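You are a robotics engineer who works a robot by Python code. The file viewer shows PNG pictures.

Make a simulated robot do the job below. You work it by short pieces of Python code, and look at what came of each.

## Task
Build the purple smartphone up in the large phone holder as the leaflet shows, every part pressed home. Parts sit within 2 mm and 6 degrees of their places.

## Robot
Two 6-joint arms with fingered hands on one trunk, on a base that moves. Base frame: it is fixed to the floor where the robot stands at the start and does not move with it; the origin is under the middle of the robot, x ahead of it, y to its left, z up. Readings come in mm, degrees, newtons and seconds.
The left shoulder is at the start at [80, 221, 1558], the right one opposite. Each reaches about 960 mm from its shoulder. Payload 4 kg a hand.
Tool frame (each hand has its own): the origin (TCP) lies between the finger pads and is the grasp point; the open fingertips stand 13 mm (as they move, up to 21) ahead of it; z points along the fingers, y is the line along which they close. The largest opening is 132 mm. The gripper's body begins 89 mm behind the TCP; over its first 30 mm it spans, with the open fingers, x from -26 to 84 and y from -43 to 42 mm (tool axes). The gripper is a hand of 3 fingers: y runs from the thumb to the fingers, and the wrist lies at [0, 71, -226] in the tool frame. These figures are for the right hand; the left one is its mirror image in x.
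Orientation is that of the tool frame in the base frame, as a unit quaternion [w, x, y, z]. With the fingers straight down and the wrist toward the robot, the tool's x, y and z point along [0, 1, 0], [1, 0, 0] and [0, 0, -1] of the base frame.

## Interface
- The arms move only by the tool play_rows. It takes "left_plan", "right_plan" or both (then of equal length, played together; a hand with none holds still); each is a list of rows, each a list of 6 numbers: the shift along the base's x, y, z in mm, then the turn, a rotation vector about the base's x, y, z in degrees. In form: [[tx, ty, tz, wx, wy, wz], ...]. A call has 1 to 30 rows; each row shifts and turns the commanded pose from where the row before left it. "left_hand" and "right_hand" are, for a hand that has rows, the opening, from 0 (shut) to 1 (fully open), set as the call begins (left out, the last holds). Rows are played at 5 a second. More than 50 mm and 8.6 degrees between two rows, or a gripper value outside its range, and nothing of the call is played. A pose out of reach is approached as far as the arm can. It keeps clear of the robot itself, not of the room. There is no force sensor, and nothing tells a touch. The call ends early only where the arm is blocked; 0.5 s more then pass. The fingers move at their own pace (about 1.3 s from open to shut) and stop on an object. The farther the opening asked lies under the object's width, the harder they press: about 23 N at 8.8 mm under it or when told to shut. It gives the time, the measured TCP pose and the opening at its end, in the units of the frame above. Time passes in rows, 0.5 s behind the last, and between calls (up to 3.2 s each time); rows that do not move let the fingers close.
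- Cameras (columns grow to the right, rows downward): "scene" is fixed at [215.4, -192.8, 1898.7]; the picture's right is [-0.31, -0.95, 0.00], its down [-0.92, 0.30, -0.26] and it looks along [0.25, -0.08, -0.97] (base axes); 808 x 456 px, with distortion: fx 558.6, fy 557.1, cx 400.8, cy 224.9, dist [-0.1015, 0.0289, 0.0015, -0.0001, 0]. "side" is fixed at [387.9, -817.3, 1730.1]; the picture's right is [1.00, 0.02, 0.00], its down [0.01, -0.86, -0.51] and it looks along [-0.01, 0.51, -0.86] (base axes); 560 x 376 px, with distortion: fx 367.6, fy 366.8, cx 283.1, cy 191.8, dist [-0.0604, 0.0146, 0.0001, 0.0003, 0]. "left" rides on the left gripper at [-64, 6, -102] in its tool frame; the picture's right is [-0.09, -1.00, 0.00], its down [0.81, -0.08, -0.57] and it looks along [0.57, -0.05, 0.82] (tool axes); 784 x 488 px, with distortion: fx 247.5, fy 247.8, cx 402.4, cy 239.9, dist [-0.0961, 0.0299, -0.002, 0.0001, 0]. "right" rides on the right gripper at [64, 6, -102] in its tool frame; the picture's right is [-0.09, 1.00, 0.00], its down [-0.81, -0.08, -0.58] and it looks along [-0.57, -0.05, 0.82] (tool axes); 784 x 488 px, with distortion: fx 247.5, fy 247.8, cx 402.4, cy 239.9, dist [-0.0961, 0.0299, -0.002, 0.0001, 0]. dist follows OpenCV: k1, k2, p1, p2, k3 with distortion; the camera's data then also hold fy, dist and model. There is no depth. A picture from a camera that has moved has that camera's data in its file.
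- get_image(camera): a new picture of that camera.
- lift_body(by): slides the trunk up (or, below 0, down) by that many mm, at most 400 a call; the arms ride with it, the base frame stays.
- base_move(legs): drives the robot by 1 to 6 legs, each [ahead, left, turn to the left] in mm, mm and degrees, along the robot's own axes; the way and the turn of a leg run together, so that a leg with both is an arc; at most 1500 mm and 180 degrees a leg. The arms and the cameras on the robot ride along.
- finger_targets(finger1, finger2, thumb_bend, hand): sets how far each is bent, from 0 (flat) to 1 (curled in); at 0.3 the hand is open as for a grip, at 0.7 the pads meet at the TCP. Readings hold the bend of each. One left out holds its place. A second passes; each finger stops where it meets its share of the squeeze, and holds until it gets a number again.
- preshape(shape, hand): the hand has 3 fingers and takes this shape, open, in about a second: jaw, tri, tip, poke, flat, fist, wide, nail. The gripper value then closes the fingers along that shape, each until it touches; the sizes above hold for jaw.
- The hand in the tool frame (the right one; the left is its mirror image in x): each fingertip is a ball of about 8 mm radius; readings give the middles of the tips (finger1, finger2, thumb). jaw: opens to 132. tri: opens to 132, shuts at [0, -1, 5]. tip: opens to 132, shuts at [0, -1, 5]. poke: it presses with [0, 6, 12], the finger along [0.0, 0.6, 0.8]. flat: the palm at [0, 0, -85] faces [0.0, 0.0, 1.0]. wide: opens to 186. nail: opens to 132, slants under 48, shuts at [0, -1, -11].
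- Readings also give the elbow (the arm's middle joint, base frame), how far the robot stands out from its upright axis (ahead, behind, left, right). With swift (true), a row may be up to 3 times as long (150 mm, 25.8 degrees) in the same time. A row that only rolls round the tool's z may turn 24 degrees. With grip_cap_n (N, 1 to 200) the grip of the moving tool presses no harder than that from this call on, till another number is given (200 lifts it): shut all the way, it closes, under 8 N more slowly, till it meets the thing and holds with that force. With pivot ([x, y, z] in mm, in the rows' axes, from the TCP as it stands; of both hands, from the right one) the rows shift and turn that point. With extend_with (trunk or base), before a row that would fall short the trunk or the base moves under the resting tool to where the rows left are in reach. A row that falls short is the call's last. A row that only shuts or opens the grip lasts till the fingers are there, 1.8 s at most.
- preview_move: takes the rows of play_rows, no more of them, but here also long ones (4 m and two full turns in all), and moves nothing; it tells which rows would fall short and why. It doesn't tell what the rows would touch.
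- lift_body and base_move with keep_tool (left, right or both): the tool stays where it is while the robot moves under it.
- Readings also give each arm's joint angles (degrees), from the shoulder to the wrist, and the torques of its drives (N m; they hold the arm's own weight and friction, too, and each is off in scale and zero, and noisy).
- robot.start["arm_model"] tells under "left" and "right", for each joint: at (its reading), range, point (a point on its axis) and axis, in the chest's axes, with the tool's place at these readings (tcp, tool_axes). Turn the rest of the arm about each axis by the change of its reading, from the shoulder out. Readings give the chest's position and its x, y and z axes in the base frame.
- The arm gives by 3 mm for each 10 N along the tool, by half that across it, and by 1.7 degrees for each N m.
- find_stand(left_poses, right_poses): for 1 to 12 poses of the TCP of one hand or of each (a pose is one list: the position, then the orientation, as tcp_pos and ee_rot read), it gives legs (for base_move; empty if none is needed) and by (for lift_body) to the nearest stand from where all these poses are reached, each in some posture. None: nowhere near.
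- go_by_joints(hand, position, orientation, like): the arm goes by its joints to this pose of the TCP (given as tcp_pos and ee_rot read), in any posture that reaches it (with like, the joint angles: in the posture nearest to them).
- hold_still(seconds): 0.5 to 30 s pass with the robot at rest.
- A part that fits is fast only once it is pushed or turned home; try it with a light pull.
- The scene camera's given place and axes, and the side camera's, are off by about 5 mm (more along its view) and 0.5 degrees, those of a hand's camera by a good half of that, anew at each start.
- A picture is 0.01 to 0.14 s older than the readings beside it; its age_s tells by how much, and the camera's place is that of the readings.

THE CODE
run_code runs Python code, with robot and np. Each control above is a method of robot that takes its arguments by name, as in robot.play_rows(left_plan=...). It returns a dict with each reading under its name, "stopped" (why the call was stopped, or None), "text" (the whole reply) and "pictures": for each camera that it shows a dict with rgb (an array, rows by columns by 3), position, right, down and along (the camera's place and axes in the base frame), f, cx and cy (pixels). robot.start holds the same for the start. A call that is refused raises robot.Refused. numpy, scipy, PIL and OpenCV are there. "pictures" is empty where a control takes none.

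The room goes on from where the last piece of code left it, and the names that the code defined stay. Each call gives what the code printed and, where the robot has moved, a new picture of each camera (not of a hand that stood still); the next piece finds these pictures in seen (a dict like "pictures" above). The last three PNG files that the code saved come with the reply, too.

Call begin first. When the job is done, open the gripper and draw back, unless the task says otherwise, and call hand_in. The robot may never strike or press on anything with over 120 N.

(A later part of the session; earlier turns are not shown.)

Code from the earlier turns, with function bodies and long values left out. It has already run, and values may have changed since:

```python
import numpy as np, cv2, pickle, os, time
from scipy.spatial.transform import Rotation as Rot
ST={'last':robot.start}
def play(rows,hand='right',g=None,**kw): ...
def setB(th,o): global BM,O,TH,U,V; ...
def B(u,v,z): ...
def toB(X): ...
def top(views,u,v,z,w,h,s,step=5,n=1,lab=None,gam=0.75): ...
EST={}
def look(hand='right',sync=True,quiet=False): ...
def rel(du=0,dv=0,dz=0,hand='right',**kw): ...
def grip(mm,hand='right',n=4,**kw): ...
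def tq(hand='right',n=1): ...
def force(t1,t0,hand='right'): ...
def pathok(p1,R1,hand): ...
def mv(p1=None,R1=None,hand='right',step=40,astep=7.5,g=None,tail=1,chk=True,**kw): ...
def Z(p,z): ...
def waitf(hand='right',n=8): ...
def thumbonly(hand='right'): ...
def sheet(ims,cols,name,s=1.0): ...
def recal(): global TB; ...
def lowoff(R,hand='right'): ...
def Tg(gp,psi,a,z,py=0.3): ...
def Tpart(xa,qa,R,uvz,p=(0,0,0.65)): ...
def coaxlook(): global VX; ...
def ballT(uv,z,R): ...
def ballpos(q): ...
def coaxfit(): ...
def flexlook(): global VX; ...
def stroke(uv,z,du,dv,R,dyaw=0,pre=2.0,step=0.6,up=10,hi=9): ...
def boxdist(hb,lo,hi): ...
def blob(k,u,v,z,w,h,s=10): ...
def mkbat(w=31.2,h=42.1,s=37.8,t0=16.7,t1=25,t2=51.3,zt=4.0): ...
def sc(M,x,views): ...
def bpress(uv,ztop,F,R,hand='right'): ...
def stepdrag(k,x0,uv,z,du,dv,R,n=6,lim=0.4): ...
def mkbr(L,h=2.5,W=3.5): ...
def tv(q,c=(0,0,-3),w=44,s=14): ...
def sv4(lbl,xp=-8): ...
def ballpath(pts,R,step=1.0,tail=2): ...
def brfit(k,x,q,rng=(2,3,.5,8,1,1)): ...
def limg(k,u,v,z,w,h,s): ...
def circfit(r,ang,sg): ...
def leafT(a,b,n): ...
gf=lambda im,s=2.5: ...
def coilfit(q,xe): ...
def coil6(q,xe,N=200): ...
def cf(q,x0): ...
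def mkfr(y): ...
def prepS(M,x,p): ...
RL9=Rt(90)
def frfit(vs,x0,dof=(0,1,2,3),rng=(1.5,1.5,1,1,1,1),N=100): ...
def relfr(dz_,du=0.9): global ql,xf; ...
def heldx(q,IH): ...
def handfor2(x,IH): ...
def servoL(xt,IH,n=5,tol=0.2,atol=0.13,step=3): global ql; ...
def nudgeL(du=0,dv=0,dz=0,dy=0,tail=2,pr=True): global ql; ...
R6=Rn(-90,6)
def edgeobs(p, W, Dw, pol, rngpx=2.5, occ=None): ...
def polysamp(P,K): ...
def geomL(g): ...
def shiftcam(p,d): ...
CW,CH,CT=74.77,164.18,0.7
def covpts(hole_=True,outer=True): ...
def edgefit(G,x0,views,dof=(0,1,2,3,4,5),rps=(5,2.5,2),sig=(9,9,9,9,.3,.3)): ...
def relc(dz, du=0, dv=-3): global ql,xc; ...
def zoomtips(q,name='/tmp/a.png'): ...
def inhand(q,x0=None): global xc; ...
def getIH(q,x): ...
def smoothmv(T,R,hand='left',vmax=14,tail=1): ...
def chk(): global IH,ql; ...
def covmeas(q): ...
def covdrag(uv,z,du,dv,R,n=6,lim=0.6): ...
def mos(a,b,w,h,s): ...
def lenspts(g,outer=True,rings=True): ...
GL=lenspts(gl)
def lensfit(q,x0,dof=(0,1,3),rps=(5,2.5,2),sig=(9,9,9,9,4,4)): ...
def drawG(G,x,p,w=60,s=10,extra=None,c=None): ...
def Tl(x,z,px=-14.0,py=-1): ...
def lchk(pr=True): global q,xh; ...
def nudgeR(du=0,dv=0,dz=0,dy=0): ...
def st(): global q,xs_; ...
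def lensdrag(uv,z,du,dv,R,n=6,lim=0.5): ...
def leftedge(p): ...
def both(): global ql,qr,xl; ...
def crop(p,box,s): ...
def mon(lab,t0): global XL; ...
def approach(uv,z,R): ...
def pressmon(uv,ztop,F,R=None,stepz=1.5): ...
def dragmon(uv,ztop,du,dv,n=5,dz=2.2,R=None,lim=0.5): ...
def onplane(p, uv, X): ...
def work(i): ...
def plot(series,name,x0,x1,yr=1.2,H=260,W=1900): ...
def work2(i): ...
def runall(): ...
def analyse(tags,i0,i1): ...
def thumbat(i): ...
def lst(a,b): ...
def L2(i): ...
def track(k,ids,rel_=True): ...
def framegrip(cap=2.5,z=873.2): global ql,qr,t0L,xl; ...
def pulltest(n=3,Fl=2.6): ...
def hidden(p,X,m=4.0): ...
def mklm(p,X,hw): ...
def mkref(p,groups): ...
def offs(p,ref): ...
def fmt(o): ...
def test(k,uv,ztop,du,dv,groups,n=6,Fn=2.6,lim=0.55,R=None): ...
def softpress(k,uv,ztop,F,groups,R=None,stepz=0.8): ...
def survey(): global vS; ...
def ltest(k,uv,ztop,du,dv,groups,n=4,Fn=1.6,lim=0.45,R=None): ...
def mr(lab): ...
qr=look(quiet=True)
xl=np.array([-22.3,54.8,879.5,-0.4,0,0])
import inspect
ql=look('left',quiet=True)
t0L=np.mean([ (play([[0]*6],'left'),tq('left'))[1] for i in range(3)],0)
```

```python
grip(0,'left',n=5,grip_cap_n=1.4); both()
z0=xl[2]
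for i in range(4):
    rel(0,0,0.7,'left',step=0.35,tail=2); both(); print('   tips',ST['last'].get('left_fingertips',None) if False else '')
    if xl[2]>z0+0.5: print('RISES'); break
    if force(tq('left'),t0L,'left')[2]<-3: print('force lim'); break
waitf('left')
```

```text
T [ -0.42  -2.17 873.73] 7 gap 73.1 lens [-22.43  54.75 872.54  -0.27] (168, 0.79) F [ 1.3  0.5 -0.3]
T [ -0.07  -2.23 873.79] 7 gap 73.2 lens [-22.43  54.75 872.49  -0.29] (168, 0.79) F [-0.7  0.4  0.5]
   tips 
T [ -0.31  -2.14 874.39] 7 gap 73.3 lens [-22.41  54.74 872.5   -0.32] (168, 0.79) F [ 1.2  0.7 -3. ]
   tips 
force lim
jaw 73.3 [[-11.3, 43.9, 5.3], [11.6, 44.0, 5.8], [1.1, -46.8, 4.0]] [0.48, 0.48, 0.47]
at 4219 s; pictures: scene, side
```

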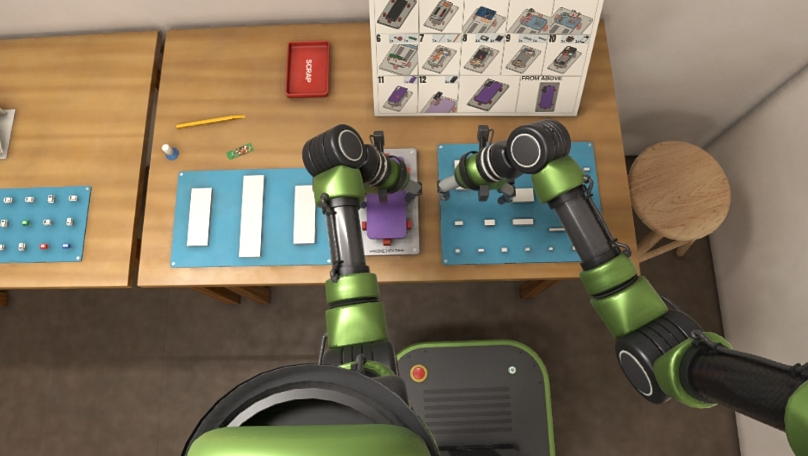

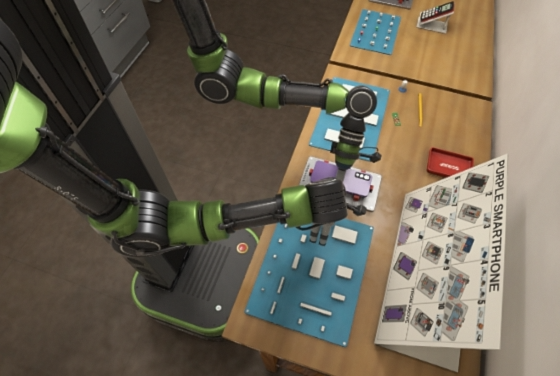

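```python
grip(0,'left',n=5,grip_cap_n=1.0); both()
for i in range(2):
    rel(0,0,0.6,'left',step=0.3,tail=2); both()
    if xl[2]>z0+0.5: print('RISES'); break
    if force(tq('left'),t0L,'left')[2]<-3.6: print('force lim'); break
waitf('left')
```

```text
T [ -0.44  -2.19 874.59] 6 gap 73.7 lens [-22.4   54.75 872.53  -0.35] (168, 0.77) F [ 0.5  0.2 -1.4]
T [ -0.44  -2.17 874.6 ] 6 gap 73.7 lens [-22.41  54.76 872.5   -0.35] (168, 0.77) F [ 0.4  0.3 -1.4]
T [ -0.09  -1.52 875.39] 7 gap 73.8 lens [-22.43  54.72 872.47  -0.33] (168, 0.79) F [-0.3 -0.3 -1.3]
jaw 73.8 [[-11.3, 43.9, 5.3], [12.2, 43.9, 6.3], [1.1, -46.8, 4.0]] [0.48, 0.48, 0.47]
at 4224 s; pictures: scene, side
```

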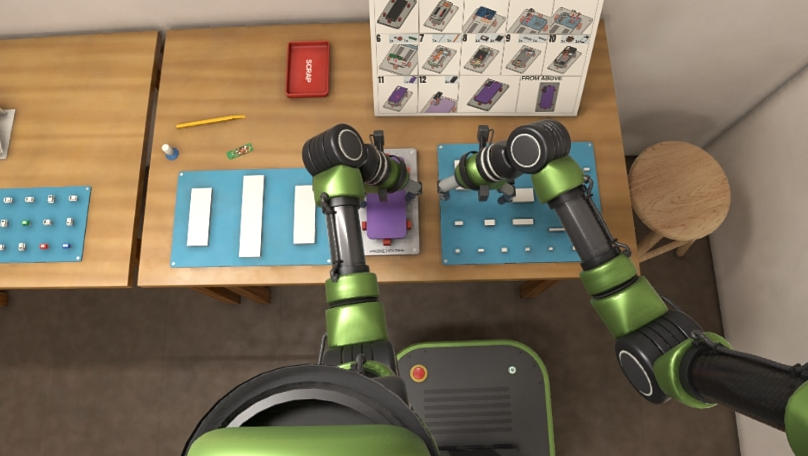

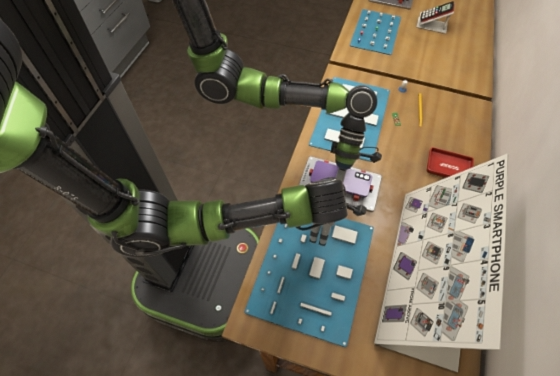

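```python
grip(88,'left',n=10); waitf('left'); both()
rel(0,0,12,'left',step=4,tail=1); both()
rel(0,0,20,'left',step=10,tail=2); both()
print('cover',np.round(edgefit(covpts(False),[0.5,-0.2,872.35,0,0,0],[ql,qr],dof=(0,1,2,3)),2),edgefit.q, leftedge(ql))
```

```text
jaw 89.0 [[-12.5, 52.8, 4.7], [12.1, 51.1, 5.7], [-0.1, -54.0, 4.0]] [0.44, 0.44, 0.43]
T [ -0.51  -1.64 875.56] 7 gap 89.0 lens [-22.41  54.7  872.53  -0.32] (168, 0.77) F [ 0.1 -0.1  0. ]
T [  0.    -1.76 888.09] 9 gap 89.1 lens [-22.44  54.75 872.41  -0.32] (168, 0.73) F [-0.2  0.6 -0.5]
T [  0.46  -2.07 908.13] 8 gap 89.1 lens [-22.44  54.76 872.37  -0.29] (168, 0.66) F [ 0.   0.3 -0.6]
cover [  0.51  -0.1  872.25   0.04   0.     0.  ] (94, 0.41) (array([ 0.51, -0.05]), (31, 0.41))
at 4229 s; pictures: scene, left, side
```

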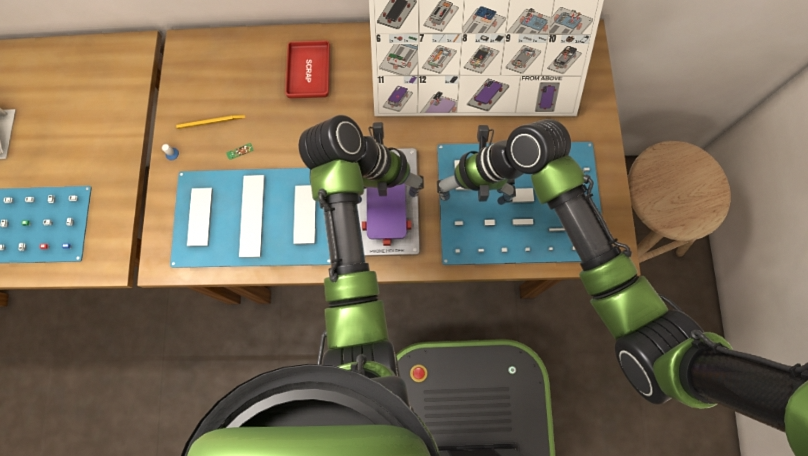

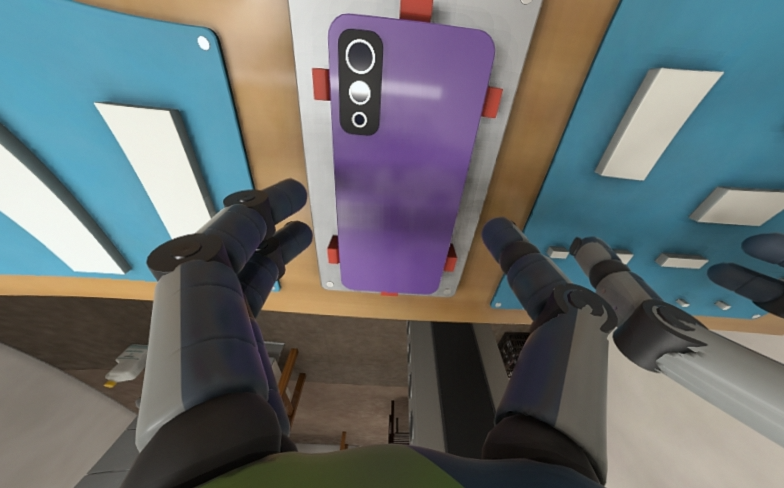

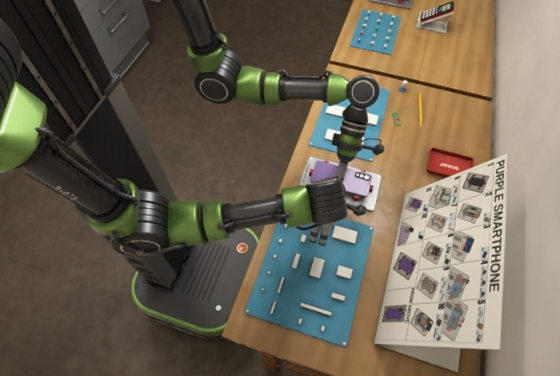

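```python
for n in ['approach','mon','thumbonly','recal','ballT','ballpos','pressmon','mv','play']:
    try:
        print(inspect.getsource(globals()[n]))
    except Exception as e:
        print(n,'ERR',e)
print(toB(EST['right'][0]),np.round(BM.T@EST['right'][1],2)); print(np.round(BM.T@R6,2))
mv(B(-100,5,925),None,'left',step=30,tail=0); mv(B(-198,10,925),None,'left',step=30,tail=2); ql=look('left')
```

```text
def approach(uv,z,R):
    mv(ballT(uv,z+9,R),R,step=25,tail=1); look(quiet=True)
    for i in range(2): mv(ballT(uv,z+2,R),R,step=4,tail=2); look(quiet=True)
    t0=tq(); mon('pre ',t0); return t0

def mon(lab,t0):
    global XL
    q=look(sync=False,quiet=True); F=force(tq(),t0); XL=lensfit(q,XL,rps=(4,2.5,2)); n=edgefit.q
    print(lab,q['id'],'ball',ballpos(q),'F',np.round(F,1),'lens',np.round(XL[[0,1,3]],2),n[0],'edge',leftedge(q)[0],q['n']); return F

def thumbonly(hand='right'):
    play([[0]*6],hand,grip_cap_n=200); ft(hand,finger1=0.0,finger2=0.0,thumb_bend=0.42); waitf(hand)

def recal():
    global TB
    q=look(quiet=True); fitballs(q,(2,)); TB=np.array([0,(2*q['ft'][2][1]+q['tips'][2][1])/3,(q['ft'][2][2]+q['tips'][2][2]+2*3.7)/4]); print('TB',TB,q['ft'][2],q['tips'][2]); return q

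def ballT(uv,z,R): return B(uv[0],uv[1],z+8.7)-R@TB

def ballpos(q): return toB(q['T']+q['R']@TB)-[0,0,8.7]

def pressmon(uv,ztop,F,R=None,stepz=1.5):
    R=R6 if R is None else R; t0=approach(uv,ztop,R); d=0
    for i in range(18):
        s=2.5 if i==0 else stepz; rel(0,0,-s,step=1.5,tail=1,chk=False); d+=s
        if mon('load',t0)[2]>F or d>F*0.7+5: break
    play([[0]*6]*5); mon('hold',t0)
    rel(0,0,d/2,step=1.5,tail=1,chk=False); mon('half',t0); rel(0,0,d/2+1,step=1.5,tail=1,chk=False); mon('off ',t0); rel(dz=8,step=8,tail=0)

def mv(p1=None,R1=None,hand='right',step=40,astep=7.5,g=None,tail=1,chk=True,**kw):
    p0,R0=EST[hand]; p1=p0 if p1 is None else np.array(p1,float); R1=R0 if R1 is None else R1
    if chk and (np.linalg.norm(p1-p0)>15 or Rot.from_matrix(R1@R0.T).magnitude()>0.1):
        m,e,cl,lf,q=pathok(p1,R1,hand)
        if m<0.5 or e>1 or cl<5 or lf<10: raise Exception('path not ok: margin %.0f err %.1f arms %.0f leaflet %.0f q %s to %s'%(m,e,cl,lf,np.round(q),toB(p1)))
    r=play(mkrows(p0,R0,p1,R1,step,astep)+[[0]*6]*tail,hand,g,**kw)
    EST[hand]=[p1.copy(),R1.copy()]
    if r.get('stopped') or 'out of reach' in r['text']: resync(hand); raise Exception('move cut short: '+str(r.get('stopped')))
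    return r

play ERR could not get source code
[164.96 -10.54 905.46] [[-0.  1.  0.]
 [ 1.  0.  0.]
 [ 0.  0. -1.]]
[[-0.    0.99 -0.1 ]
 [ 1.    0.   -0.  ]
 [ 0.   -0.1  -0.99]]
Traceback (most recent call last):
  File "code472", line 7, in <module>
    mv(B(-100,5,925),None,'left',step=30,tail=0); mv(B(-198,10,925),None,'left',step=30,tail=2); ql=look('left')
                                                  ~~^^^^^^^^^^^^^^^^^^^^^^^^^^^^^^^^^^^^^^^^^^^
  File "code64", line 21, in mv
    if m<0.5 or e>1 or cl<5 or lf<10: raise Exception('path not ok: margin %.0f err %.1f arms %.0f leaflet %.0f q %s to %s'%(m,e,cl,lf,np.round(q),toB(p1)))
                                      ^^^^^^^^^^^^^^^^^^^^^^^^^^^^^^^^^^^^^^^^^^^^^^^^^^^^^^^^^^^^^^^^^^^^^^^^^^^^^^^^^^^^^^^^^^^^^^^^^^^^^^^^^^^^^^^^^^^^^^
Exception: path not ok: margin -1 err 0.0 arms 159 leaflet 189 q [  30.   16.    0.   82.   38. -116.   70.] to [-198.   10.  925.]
at 4231 s; pictures: scene, left, side
```

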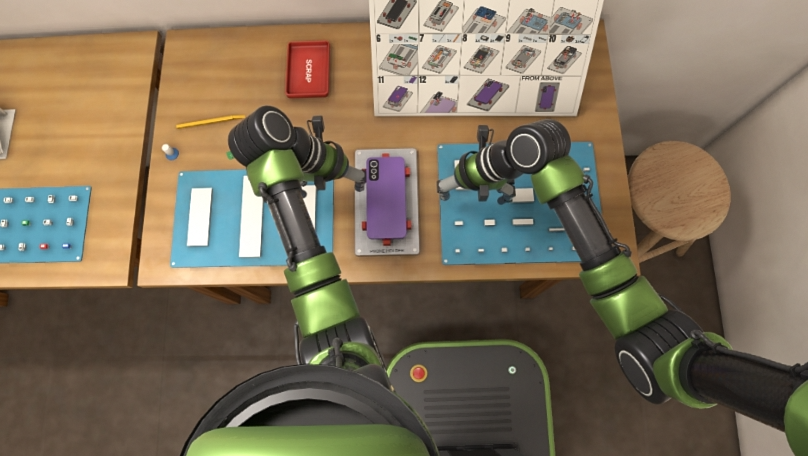

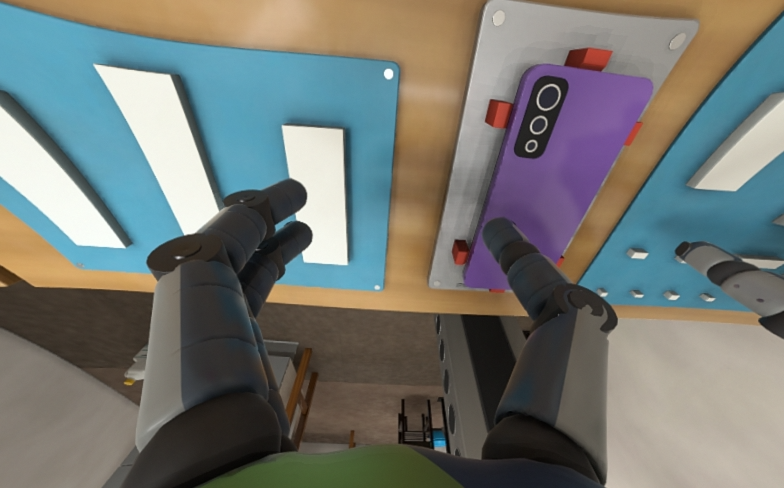

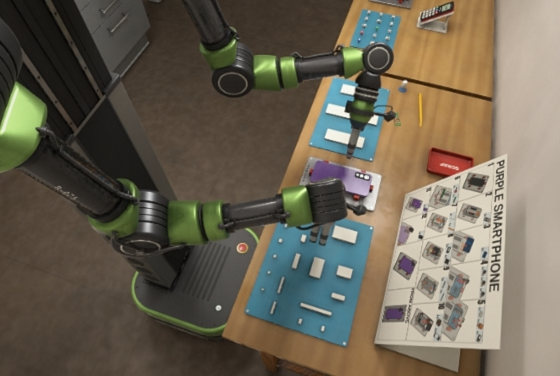

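```python
ql=look('left')
for uvz in [(-198,10,912),(-198,30,915),(-198,50,925),(-180,40,915),(-198,-10,915)]:
    for a in (0,10,-10):
        R=Rot.from_rotvec([0,0,np.radians(a)]).as_matrix()@RL9
        m,e,cl,lf,q=pathok(B(*uvz),R,'left'); print(uvz,a,round(m,1),round(e,1),round(cl),round(lf),np.round(q))
```

```text
look l 2508 T [-99.49   4.7  924.89] dev [ 0.51 -0.3  -0.11] rot [-0.14 -0.02  0.11] n 7 sz 0.17
(-198, 10, 912) 0 1.0 0.0 158 188 [  30.   16.    0.   80.   37. -114.   69.]
(-198, 10, 912) 10 4.3 0.0 159 186 [  31.   14.    0.   83.   39. -109.   77.]
(-198, 10, 912) -10 -3.8 0.0 158 190 [  30.   17.    0.   78.   34. -119.   60.]
(-198, 30, 915) 0 2.2 0.0 159 184 [  29.   19.    0.   76.   37. -113.   70.]
(-198, 30, 915) 10 4.5 0.0 159 181 [  30.   17.    0.   79.   39. -108.   78.]
(-198, 30, 915) -10 -2.5 0.0 159 186 [  28.   20.    0.   74.   34. -117.   61.]
(-198, 50, 925) 0 2.5 0.0 160 178 [  28.   21.    0.   74.   37. -112.   71.]
(-198, 50, 925) 10 4.6 0.0 160 174 [  29.   20.    0.   77.   39. -107.   79.]
(-198, 50, 925) -10 -2.0 0.0 160 182 [  27.   23.    0.   71.   34. -117.   62.]
(-180, 40, 915) 0 3.4 0.0 162 177 [  27.   19.    0.   76.   38. -111.   72.]
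(-180, 40, 915) 10 5.3 0.0 162 172 [  27.   17.    0.   79.   39. -106.   80.]
(-180, 40, 915) -10 -1.1 0.0 162 182 [  26.   20.    0.   74.   35. -116.   63.]
(-198, -10, 915) 0 -1.0 0.0 158 193 [  32.   13.    0.   84.   37. -116.   69.]
(-198, -10, 915) 10 3.9 0.0 158 190 [  32.   11.    0.   87.   39. -111.   77.]
(-198, -10, 915) -10 -5.8 0.0 158 195 [  31.   15.    0.   82.   34. -121.   60.]
at 4231 s; pictures: none, as the robot has not moved
```

```python
mv(B(-198,40,918),Rot.from_rotvec([0,0,np.radians(8)]).as_matrix()@RL9,'left',step=30,tail=2); ql=look('left')
qr=look()
thumbonly(); q=recal()
XL=lensfit(q,np.array([-22.4,54.76,872.4,-0.3,0,0])); print(XL)
```

```text
look l 2509 T [-197.6    40.62  918.73] dev [0.4  0.62 0.73] rot [-0.2  -0.06 -0.16] n 3 sz 0.34
look r 2510 T [164.71 -10.62 905.58] dev [-0.24 -0.08  0.13] rot [ 0.03 -0.01 -0.01] n 4 sz 0.17
fingers 144.1 [[12.0, 103.4, -12.0], [-11.6, 104.5, -12.9], [0.4, -55.3, 4.8]] [0.0, 0.0, 0.41]
TB [  0.   -55.23   4.25] [  0.  -55.2   4.8] [  0.4 -55.3   4.8]
[-22.25  54.76 872.4   -1.6    0.     0.  ]
at 4236 s; pictures: scene, right, left, side
```

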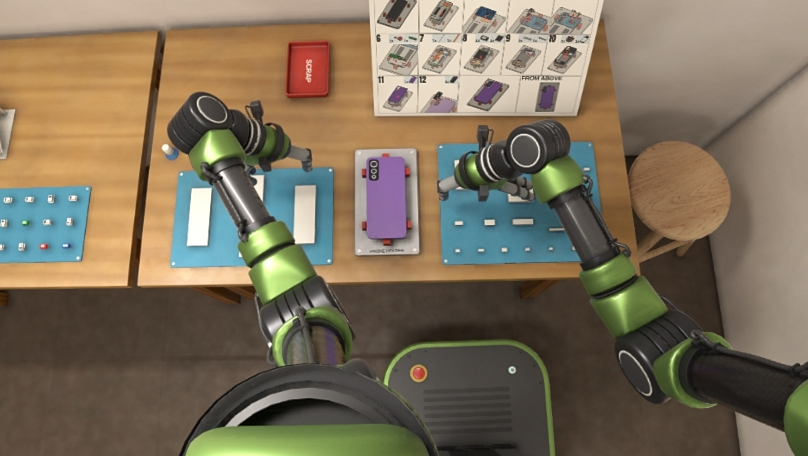

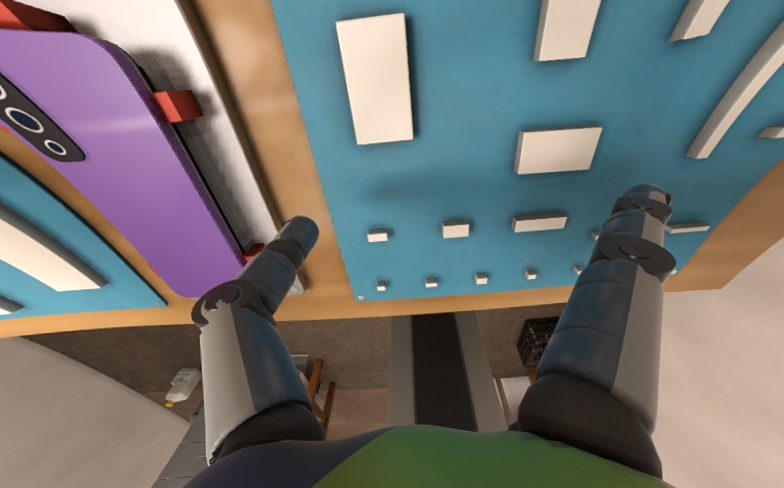

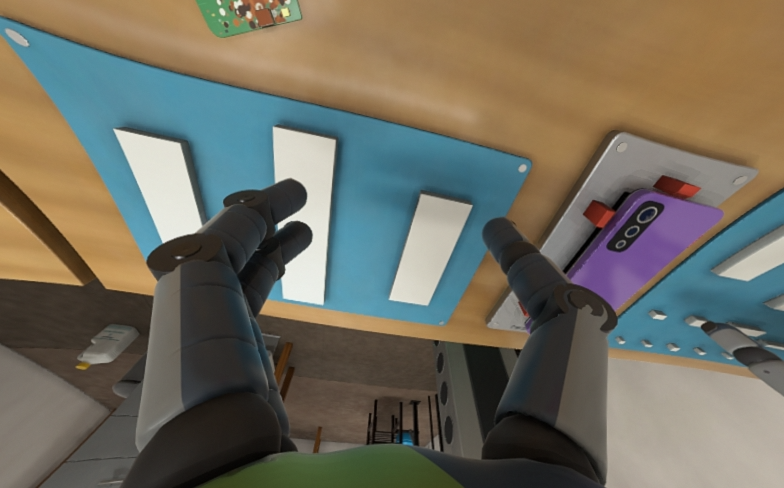

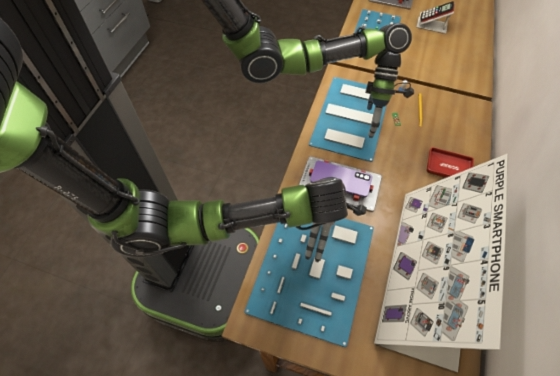

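```python
def lightdrag(uv,ztop,du,dv,n=5,Fn=1.3,lim=0.5):
    global XL
    mv(Z(ballT(uv,ztop,R6),900),R6,step=25,tail=1); q=look(quiet=True)
    XL=lensfit(q,np.array([-22.4,54.76,872.4,-0.3,0,0]))
    t0=approach(uv,ztop,R6)
    rel(0,0,-0.7,step=0.7,tail=2,chk=False); t0=tq(); mon('free',t0)
    rel(0,0,-0.9,step=0.5,tail=2,chk=False); F=mon('down',t0)
    for i in range(8):
        if F[2]>=Fn: break
        rel(0,0,-0.35,step=0.5,tail=2,chk=False); F=mon('down',t0)
    x0=XL.copy(); ok=True
    for i in range(n):
        rel(du,dv,0,step=0.5,tail=1,chk=False); F=mon('drag',t0)
        if np.abs(XL[:2]-x0[:2]).max()>lim: print('MOVES'); ok=False; break
        if np.hypot(F[0],F[1])>2.3: print('side force limit'); break
    rel(dz=2.5,step=0.8,tail=1,chk=False); mon('off ',t0); rel(dz=10,step=5,tail=1,chk=False); return ok
print(lightdrag((2,0),873.0,0,-0.5))
```

```text
pre  2516 ball [  1.46   0.1  875.5 ] F [0. 0. 0.] lens [-22.78  54.68  -0.24] 109 edge [ 0.14 -0.09] 4
free 2517 ball [  1.59  -0.05 874.65] F [0. 0. 0.] lens [-22.72  54.62  -0.15] 109 edge [ 0.19 -0.02] 4
down 2518 ball [  1.55  -0.03 873.93] F [-0.1 -0.  -0. ] lens [-22.78  54.67  -0.22] 109 edge [ 0.05 -0.17] 3
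down 2519 ball [  1.6   -0.03 873.92] F [-0.2  0.2 -0.2] lens [-22.76  54.67  -0.23] 109 edge [ 0.08 -0.14] 3
down 2520 ball [  1.71  -0.1  873.15] F [ 0.  -0.1  0.4] lens [-22.77  54.65  -0.1 ] 109 edge [0.22 0.  ] 3
down 2521 ball [  1.72  -0.12 873.15] F [-0.  0.  0.] lens [-22.77  54.65  -0.08] 109 edge [ 0.18 -0.04] 3
down 2522 ball [  1.86  -0.02 873.09] F [ 0.2 -0.4  2. ] lens [-22.72  54.68  -0.23] 109 edge [ 0.23 -0.04] 4
drag 2523 ball [  2.04  -0.05 873.75] F [ 0.7 -0.5  2.6] lens [-22.74  54.73  -0.29] 109 edge [ 0.15 -0.12] 3
drag 2524 ball [  1.54  -0.14 873.23] F [-1.1 -0.3  2.2] lens [-22.77  54.77  -0.3 ] 109 edge [ 0.12 -0.1 ] 3
drag 2525 ball [  2.49  -1.   873.85] F [1.8 0.  4.4] lens [-22.68  54.72  -0.22] 109 edge [ 0.12 -0.2 ] 3
drag 2526 ball [  1.72  -1.56 873.82] F [-0.4 -0.4  2.9] lens [-22.72  54.63  -0.08] 109 edge [ 0.16 -0.1 ] 3
drag 2527 ball [  1.95  -2.44 873.49] F [ 1.3 -0.3  3.3] lens [-22.82  54.68  -0.23] 109 edge [ 0.12 -0.07] 2
off  2528 ball [  1.91  -2.54 874.28] F [-0.7  0.3 -0.6] lens [-22.8   54.72  -0.17] 109 edge [ 0.09 -0.1 ] 3
True
at 4254 s; pictures: scene, right, side
```

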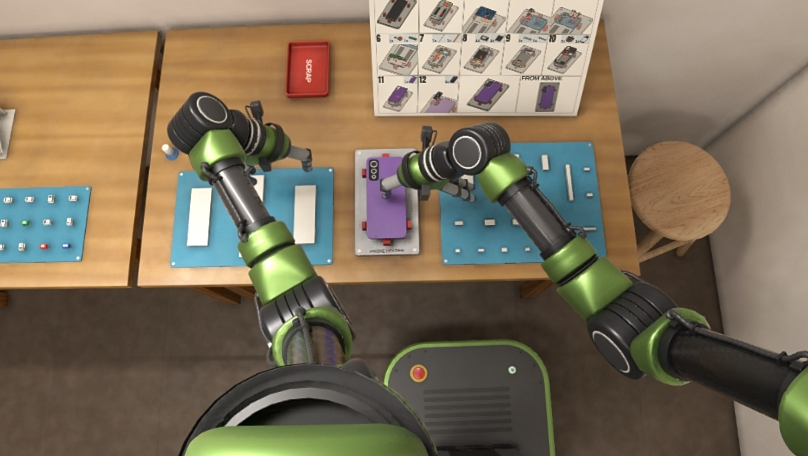

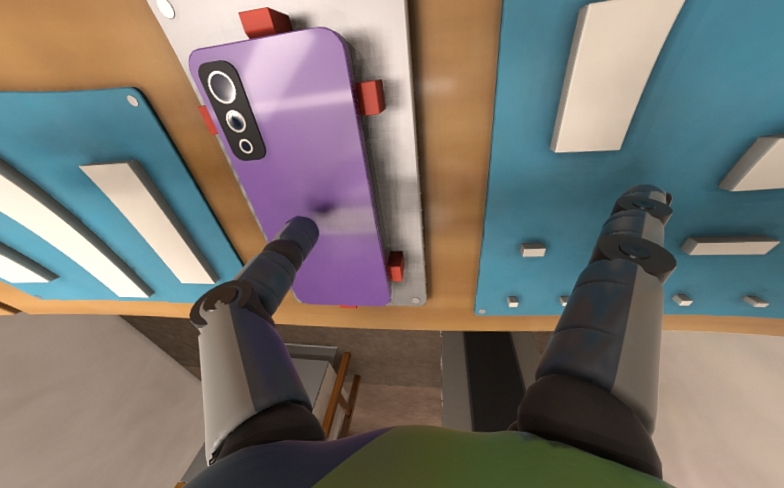

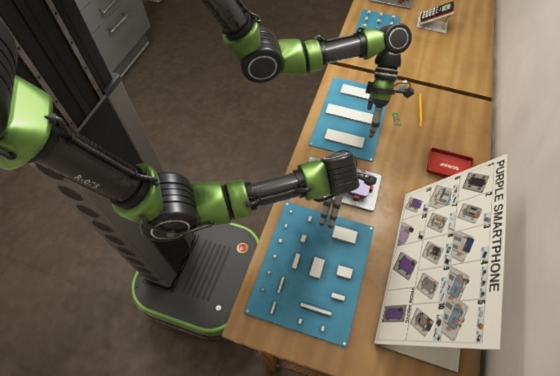

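```python
for P,Dd,pol in GL: print(P.shape,np.round(P.min(0),2),np.round(P.max(0),2))
q=look(); sheet([top(q,-22,55,873.3,50,76,8)]) if False else None
im=top(q,-22,55,873.3,50,76,8)
from PIL import Image
(im if isinstance(im,Image.Image) else Image.fromarray(np.uint8(im))).save('lens.png')
```

```text
(50, 3) [ -9.97 -21.87   1.4 ] [ 9.97 21.87  1.4 ]
(56, 3) [ -6.57 -17.92   2.42] [ 6.57 18.52  2.42]
look r 2529 T [ 57.44  -2.57 890.92] dev [ 0.61 -0.15 -1.05] rot [-0.14 -0.37  0.02] n 3 sz 0.16
at 4254 s; pictures: lens.png
```

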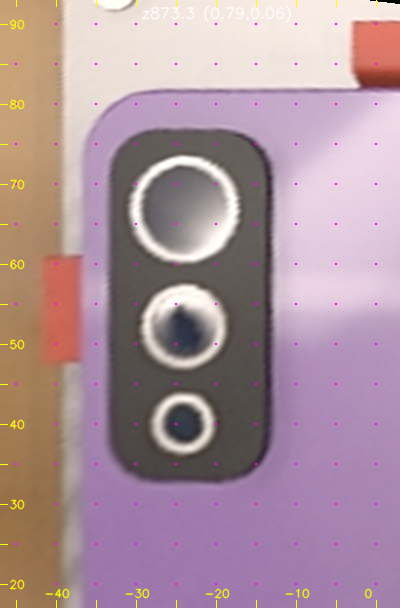

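```python
def lightdrag2(uv,ztop,du,dv,n=5,Fn=0.9,lim=0.5):
    global XL
    mv(Z(ballT(uv,ztop,R6),895),R6,step=25,tail=1); q=look(quiet=True)
    XL=lensfit(q,np.array([-22.4,54.76,872.4,-0.3,0,0]))
    t0=approach(uv,ztop,R6)
    rel(0,0,-0.7,step=0.7,tail=2,chk=False); t0=tq(); mon('free',t0)
    rel(0,0,-0.6,step=0.5,tail=2,chk=False); F=mon('down',t0)
    for i in range(10):
        if F[2]>=Fn: break
        rel(0,0,-0.3,step=0.5,tail=2,chk=False); F=mon('down',t0)
    x0=XL.copy(); ok=True
    for i in range(n):
        rel(du,dv,0.25 if F[2]>1.9 else 0,step=0.6,tail=1,chk=False); F=mon('drag',t0)
        if np.abs(XL[:2]-x0[:2]).max()>lim: print('MOVES'); ok=False; break
        if np.hypot(F[0],F[1])>2.0 or F[2]>3.5: print('force limit'); break
    rel(dz=2.5,step=0.8,tail=1,chk=False); mon('off ',t0); rel(dz=10,step=5,tail=1,chk=False); mon('up  ',t0); return ok
print(lightdrag2((-22.4,53),874.9,0,-0.5))
```

```text
pre  2534 ball [-22.81  53.22 876.44] F [0. 0. 0.] lens [-22.64  54.72   0.08] 60 edge [ 0.19 -0.04] 5
free 2535 ball [-22.64  53.2  875.46] F [0. 0. 0.] lens [-22.64  54.66   0.21] 60 edge [ 0.18 -0.02] 6
down 2536 ball [-22.65  53.26 875.6 ] F [-0.3  0.2 -0.2] lens [-22.65  54.63   0.19] 60 edge [ 0.15 -0.06] 5
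down 2537 ball [-22.66  53.26 875.56] F [-0.2  0.3 -0.2] lens [-22.65  54.65   0.17] 60 edge [ 0.15 -0.03] 5
down 2538 ball [-22.75  53.19 874.55] F [-0.2  0.2 -0.3] lens [-22.63  54.65   0.12] 60 edge [ 0.23 -0.08] 5
down 2539 ball [-22.73  53.21 874.53] F [-0.2  0.1 -0.2] lens [-22.6   54.66   0.1 ] 60 edge [ 0.26 -0.08] 6
down 2540 ball [-22.74  53.2  874.5 ] F [-0.2  0.1 -0.1] lens [-22.61  54.67   0.14] 60 edge [ 0.26 -0.04] 5
down 2541 ball [-22.73  53.23 874.12] F [0.1 0.1 1. ] lens [-22.62  54.71   0.08] 59 edge [ 0.21 -0.06] 5
drag 2542 ball [-22.72  53.22 873.7 ] F [-0.1  0.4  0.6] lens [-22.61  54.67   0.1 ] 59 edge [ 0.26 -0.05] 5
drag 2543 ball [-22.72  52.07 873.37] F [-0.6  0.4 -0.7] lens [-22.7   54.65   0.12] 62 edge [ 0.15 -0.07] 5
drag 2544 ball [-22.66  52.25 874.52] F [ 0.5 -0.2  2. ] lens [-22.62  54.71   0.06] 61 edge [ 0.21 -0.08] 6
drag 2545 ball [-22.76  51.35 873.98] F [-0.5  0.6 -0.1] lens [-22.73  54.65   0.16] 61 edge [ 0.13 -0.01] 5
drag 2546 ball [-21.79  51.29 874.06] F [-0.4  0.1  0.4] lens [-22.63  54.7    0.06] 57 edge [ 0.2  -0.08] 5
off  2547 ball [-22.43  51.37 876.46] F [-0.6  0.5 -1.1] lens [-22.67  54.65   0.08] 68 edge [ 0.2  -0.04] 5
up   2548 ball [-22.5   51.54 886.53] F [-0.9  0.5 -1. ] lens [-22.68  54.59  -0.27] 87 edge [ 0.2  -0.01] 7
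True
at 4269 s; pictures: scene, right, side
```

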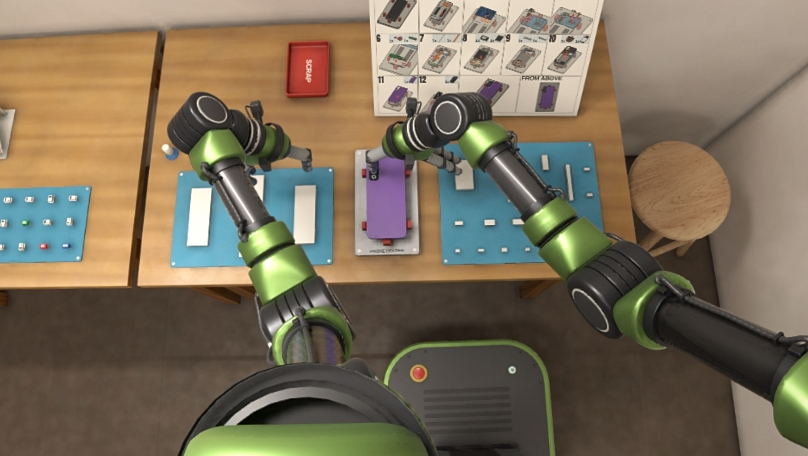

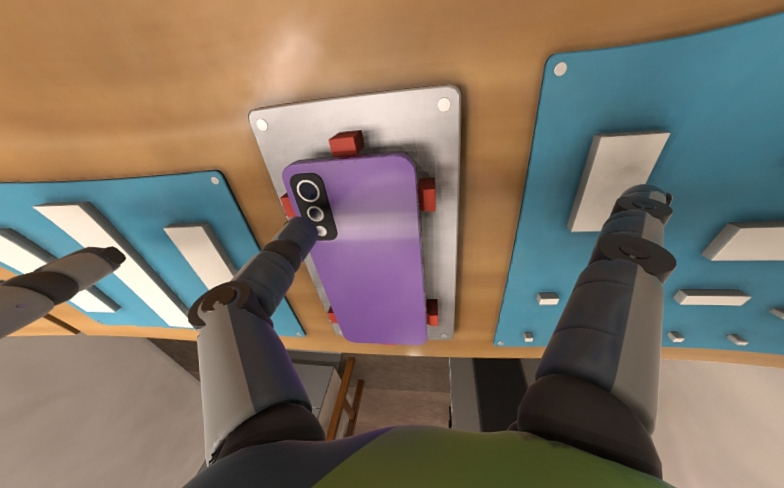

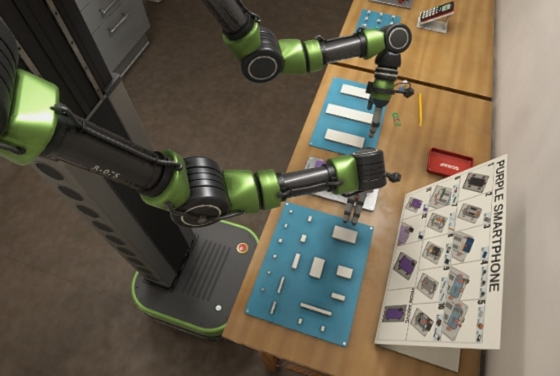

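```python
q=look(quiet=True)
mv(Z(EST['right'][0],910),None,step=15,tail=0)
RD=BM@np.array([[0,1,0],[1,0,0],[0,0,-1.]])
mv(B(165,-10,912),RD,step=30,tail=1); grip(100,n=8); waitf(); qr=look()
mv(B(165,-10,905),RD,step=30,tail=2); qr=look()
mv(B(-100,5,915),RL9,'left',step=30,tail=1); ql=look('left')
xl=np.array([-22.44,54.76,872.45,-0.3,0,0])
framegrip(cap=1.2)
```

```text
jaw 100.4 [[12.3, 57.2, 6.6], [-11.7, 57.7, 5.5], [0.2, -59.1, 4.2]] [0.39, 0.4, 0.39]
look r 2550 T [165.4   -9.39 912.81] dev [0.4  0.61 0.81] rot [ 0.07 -0.08 -0.13] n 4 sz 0.17
look r 2551 T [165.   -10.48 904.57] dev [ 0.   -0.48 -0.43] rot [ 0.   -0.13 -0.09] n 5 sz 0.15
look l 2552 T [-100.86    4.99  915.2 ] dev [-0.86 -0.01  0.2 ] rot [0.14 0.3  0.35] n 6 sz 0.17
settle l 2556 T [  0.7   -2.36 872.82] err [ 0.3   0.04 -0.38] rot [-0.14  0.15 -0.17] n 9 it 1
T [  0.69  -2.39 872.81] 7 gap 84.7 lens [-22.46  54.77 872.52  -0.3 ] (168, 0.8) F [0. 0. 0.]
jaw 73.4 [[-12.0, 43.7, 4.9], [11.7, 43.8, 5.6], [-0.7, -45.8, 4.2]] [0.48, 0.48, 0.47]
T [  0.09  -2.52 873.11] 7 gap 73.4 lens [-22.44  54.76 872.5   -0.33] (169, 0.78) F [0. 0. 0.]
at 4285 s; pictures: scene, right, left, side
```

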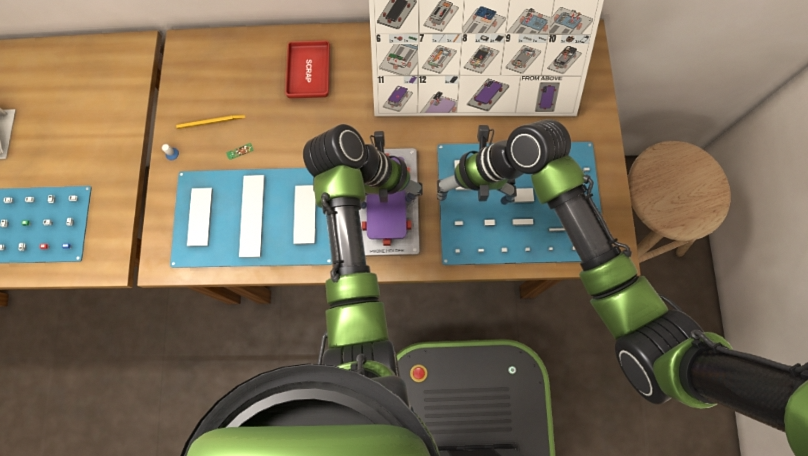

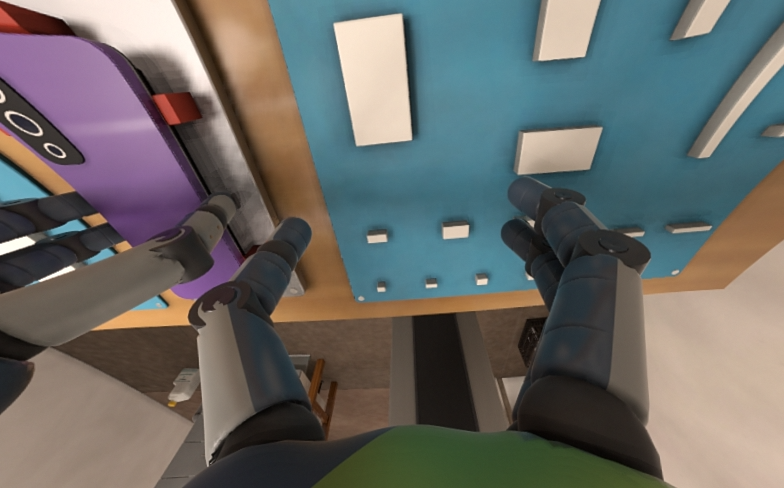

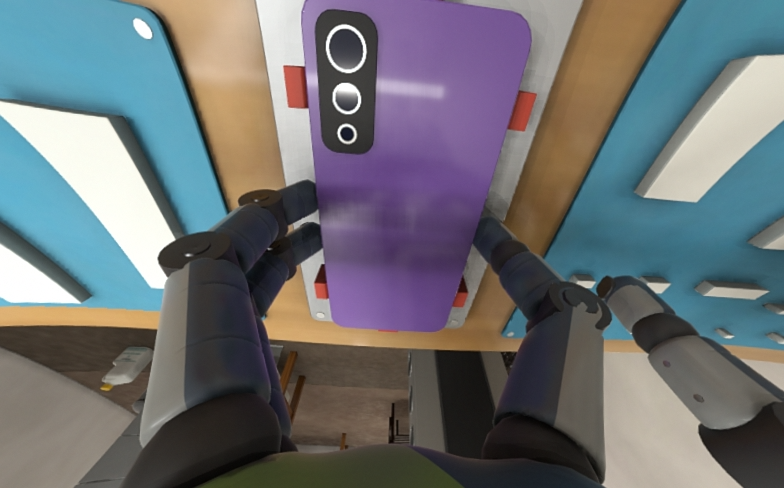

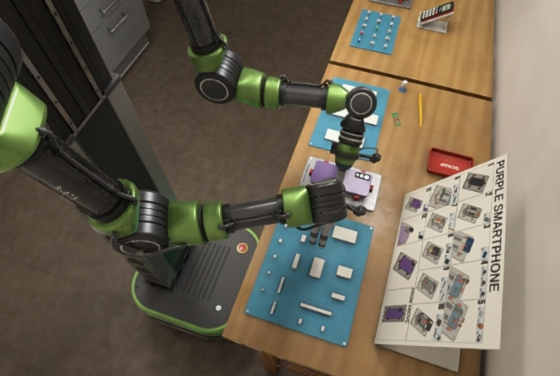

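```python
t0L=np.mean([ (play([[0]*6],'left'),tq('left'))[1] for i in range(3)],0)
z0=xl[2]; zT=toB(ql['T'])[2]
for i in range(6):
    rel(0,0,0.5,'left',step=0.25,tail=2); both()
    if xl[2]>z0+0.5: print('RISES'); break
    if toB(ql['T'])[2]>zT+1.7: break
    if force(tq('left'),t0L,'left')[2]<-3.4: print('force lim'); break
waitf('left')
```

```text
T [  0.09  -2.53 873.11] 7 gap 73.4 lens [-22.43  54.77 872.52  -0.35] (168, 0.78) F [-0.2 -0.1  0.4]
T [  0.4   -2.69 873.81] 7 gap 73.7 lens [-22.42  54.71 872.54  -0.32] (169, 0.8) F [-0.4  0.4 -1.5]
T [  0.42  -2.65 873.9 ] 7 gap 73.7 lens [-22.42  54.72 872.57  -0.33] (169, 0.8) F [-0.  -0.1 -1.7]
T [  0.61  -2.69 874.56] 7 gap 73.7 lens [-22.43  54.72 872.54  -0.29] (169, 0.8) F [-0.5 -0.  -1.6]
T [  0.25  -2.69 875.38] 7 gap 73.7 lens [-22.43  54.76 872.6   -0.3 ] (168, 0.77) F [ 0.8  0.3 -1.6]
jaw 73.7 [[-12.0, 43.7, 4.9], [11.7, 44.0, 5.4], [-0.7, -45.8, 4.2]] [0.48, 0.48, 0.47]
at 4292 s; pictures: scene, side
```

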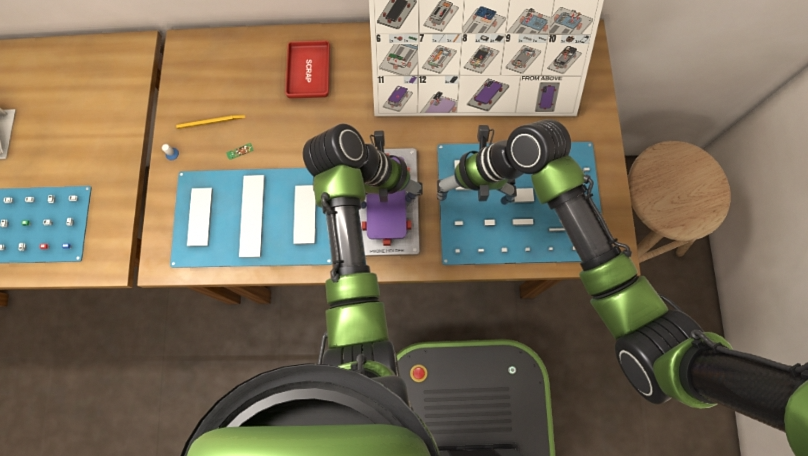

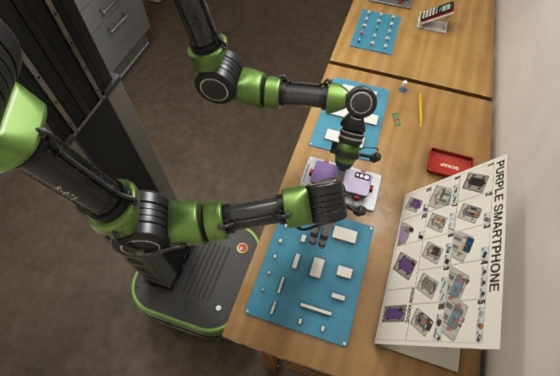

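```python
grip(90,'left',n=10); waitf('left'); both()
rel(0,0,12,'left',step=4,tail=1); ql=look('left',quiet=True)
rel(0,0,22,'left',step=10,tail=2); both()
print('cover',np.round(edgefit(covpts(False),[0.5,-0.2,872.35,0,0,0],[ql,qr],dof=(0,1,2,3)),2),edgefit.q, leftedge(ql))
print('cover 6dof',np.round(edgefit(covpts(False),[0.5,-0.2,872.35,0,0,0],[ql,qr],sig=(9,9,9,9,3,3)),2))
im=top(ql,0,0,873,120,200,4.5,step=10)
(im if isinstance(im,Image.Image) else Image.fromarray(np.uint8(im))).save('final_top.png')
Image.fromarray(qr['rgb'][0:320,0:330]).resize((990,960),Image.LANCZOS).save('final_side.png')
```

```text
jaw 90.2 [[-12.6, 51.7, 5.0], [12.5, 52.5, 5.9], [0.1, -54.8, 3.9]] [0.43, 0.43, 0.42]
T [  0.17  -2.72 875.76] 7 gap 90.2 lens [-22.43  54.76 872.61  -0.29] (169, 0.76) F [ 0.5 -0.2  0.4]
T [  0.9   -3.23 909.41] 8 gap 90.2 lens [-22.4   54.78 872.54  -0.37] (169, 0.64) F [ 0.7 -0.  -0.8]
cover [  0.46  -0.13 872.36   0.01   0.     0.  ] (96, 0.46) (array([ 0.5 , -0.09]), (31, 0.43))
cover 6dof [  0.49  -0.11 872.31   0.    -0.04   0.15]
at 4297 s; pictures: scene, left, side, final_top.png, final_side.png
```

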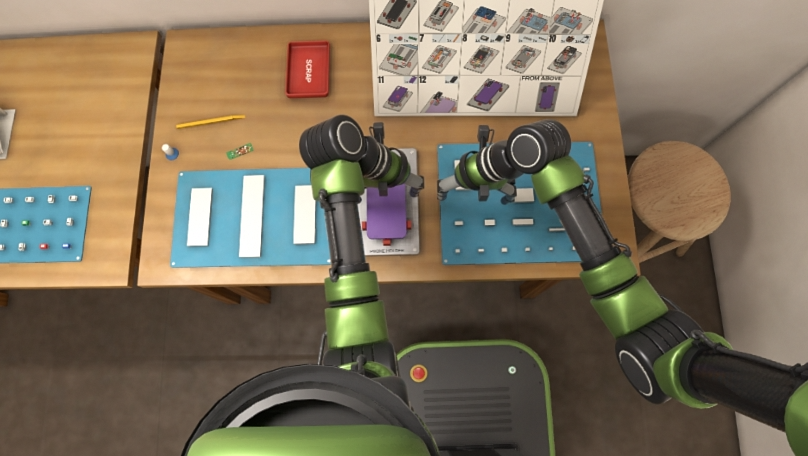

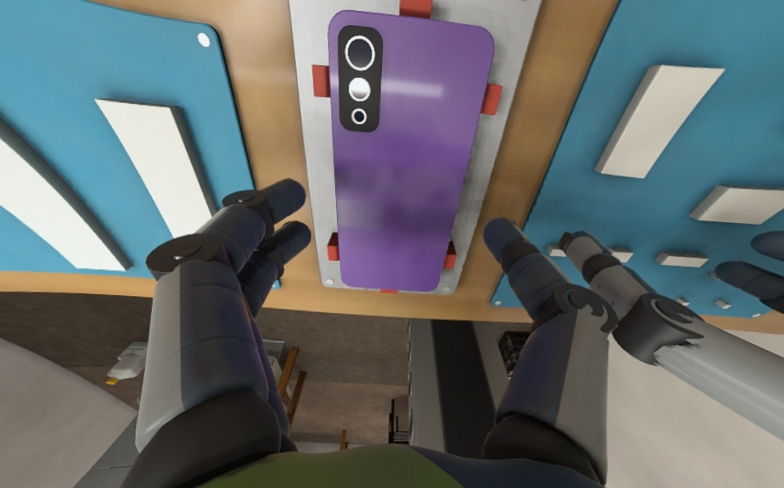

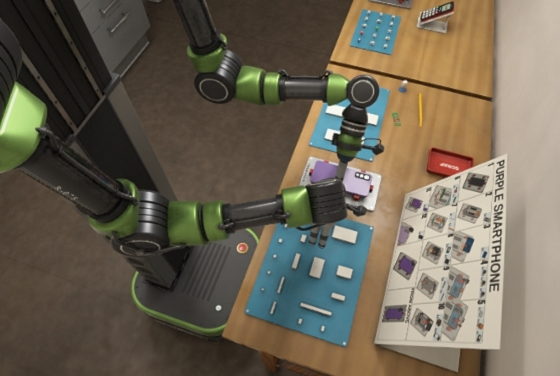

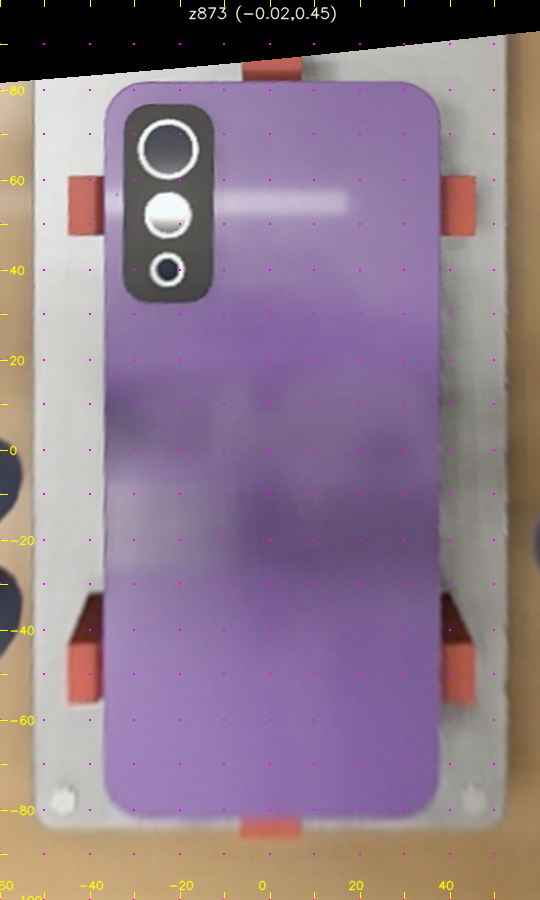

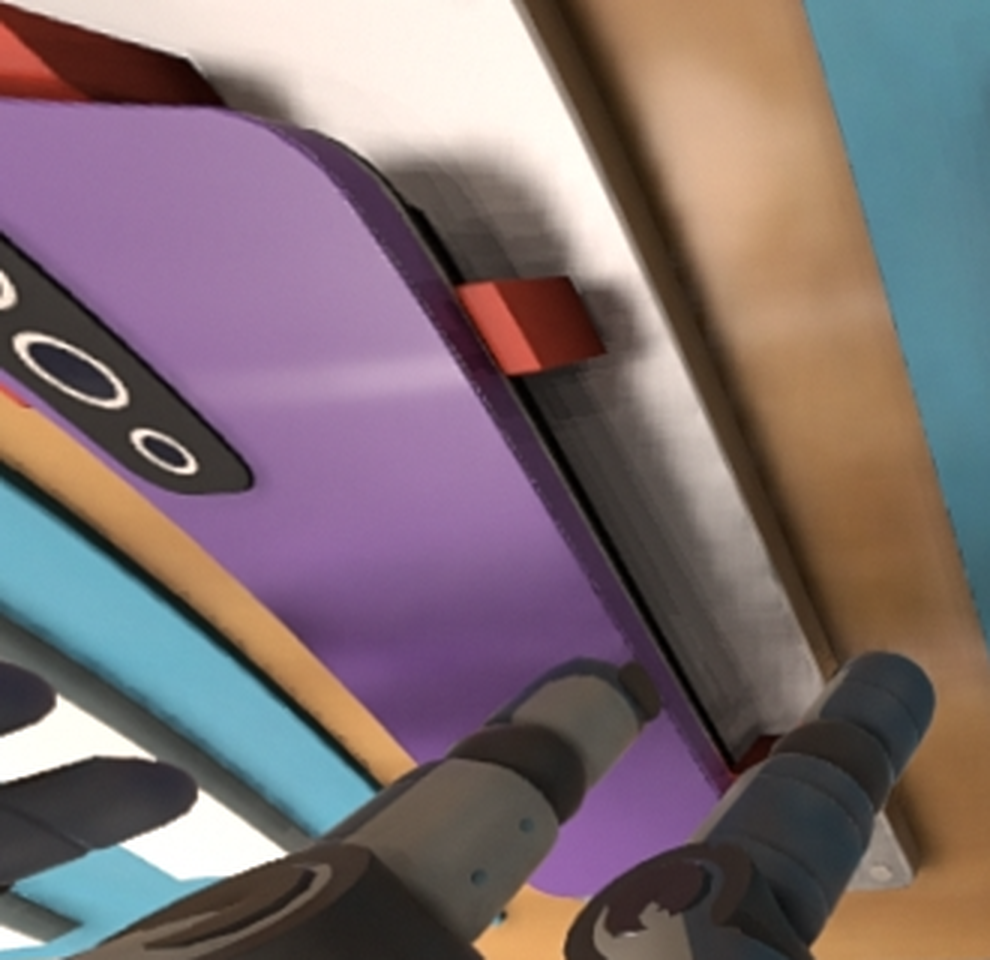

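```python
mv(B(-100,20,925),None,'left',step=30,tail=0)
mv(B(-190,40,925),Rot.from_rotvec([0,0,np.radians(8)]).as_matrix()@RL9,'left',step=30,tail=1)
mv(B(200,-10,930),None,step=30,tail=1)
r=robot.lift_body(by=120); print(r['stopped']); 
r=robot.play_rows(left_plan=[[0]*6]*8,right_plan=[[0]*6]*8,left_hand=1.0,right_hand=1.0); print(r['stopped'])
print({k:r[k] for k in r if 'gap' in k or 'tcp' in k})
r=robot.hold_still(seconds=2)
p=robot.get_image(camera='scene')['pictures']['scene']
Image.fromarray(p['rgb'][0:300,130:650]).resize((1560,900),Image.LANCZOS).save('final_scene.png')
```

```text
None
None
{'left_tcp_pos': [635.9, -84.7, 1019.6], 'left_finger_gap': 131.4, 'right_tcp_pos': [475.5, -444.0, 1024.6], 'right_finger_gap': 132.3}
at 4307 s; pictures: scene, right, left, side, final_scene.png
```

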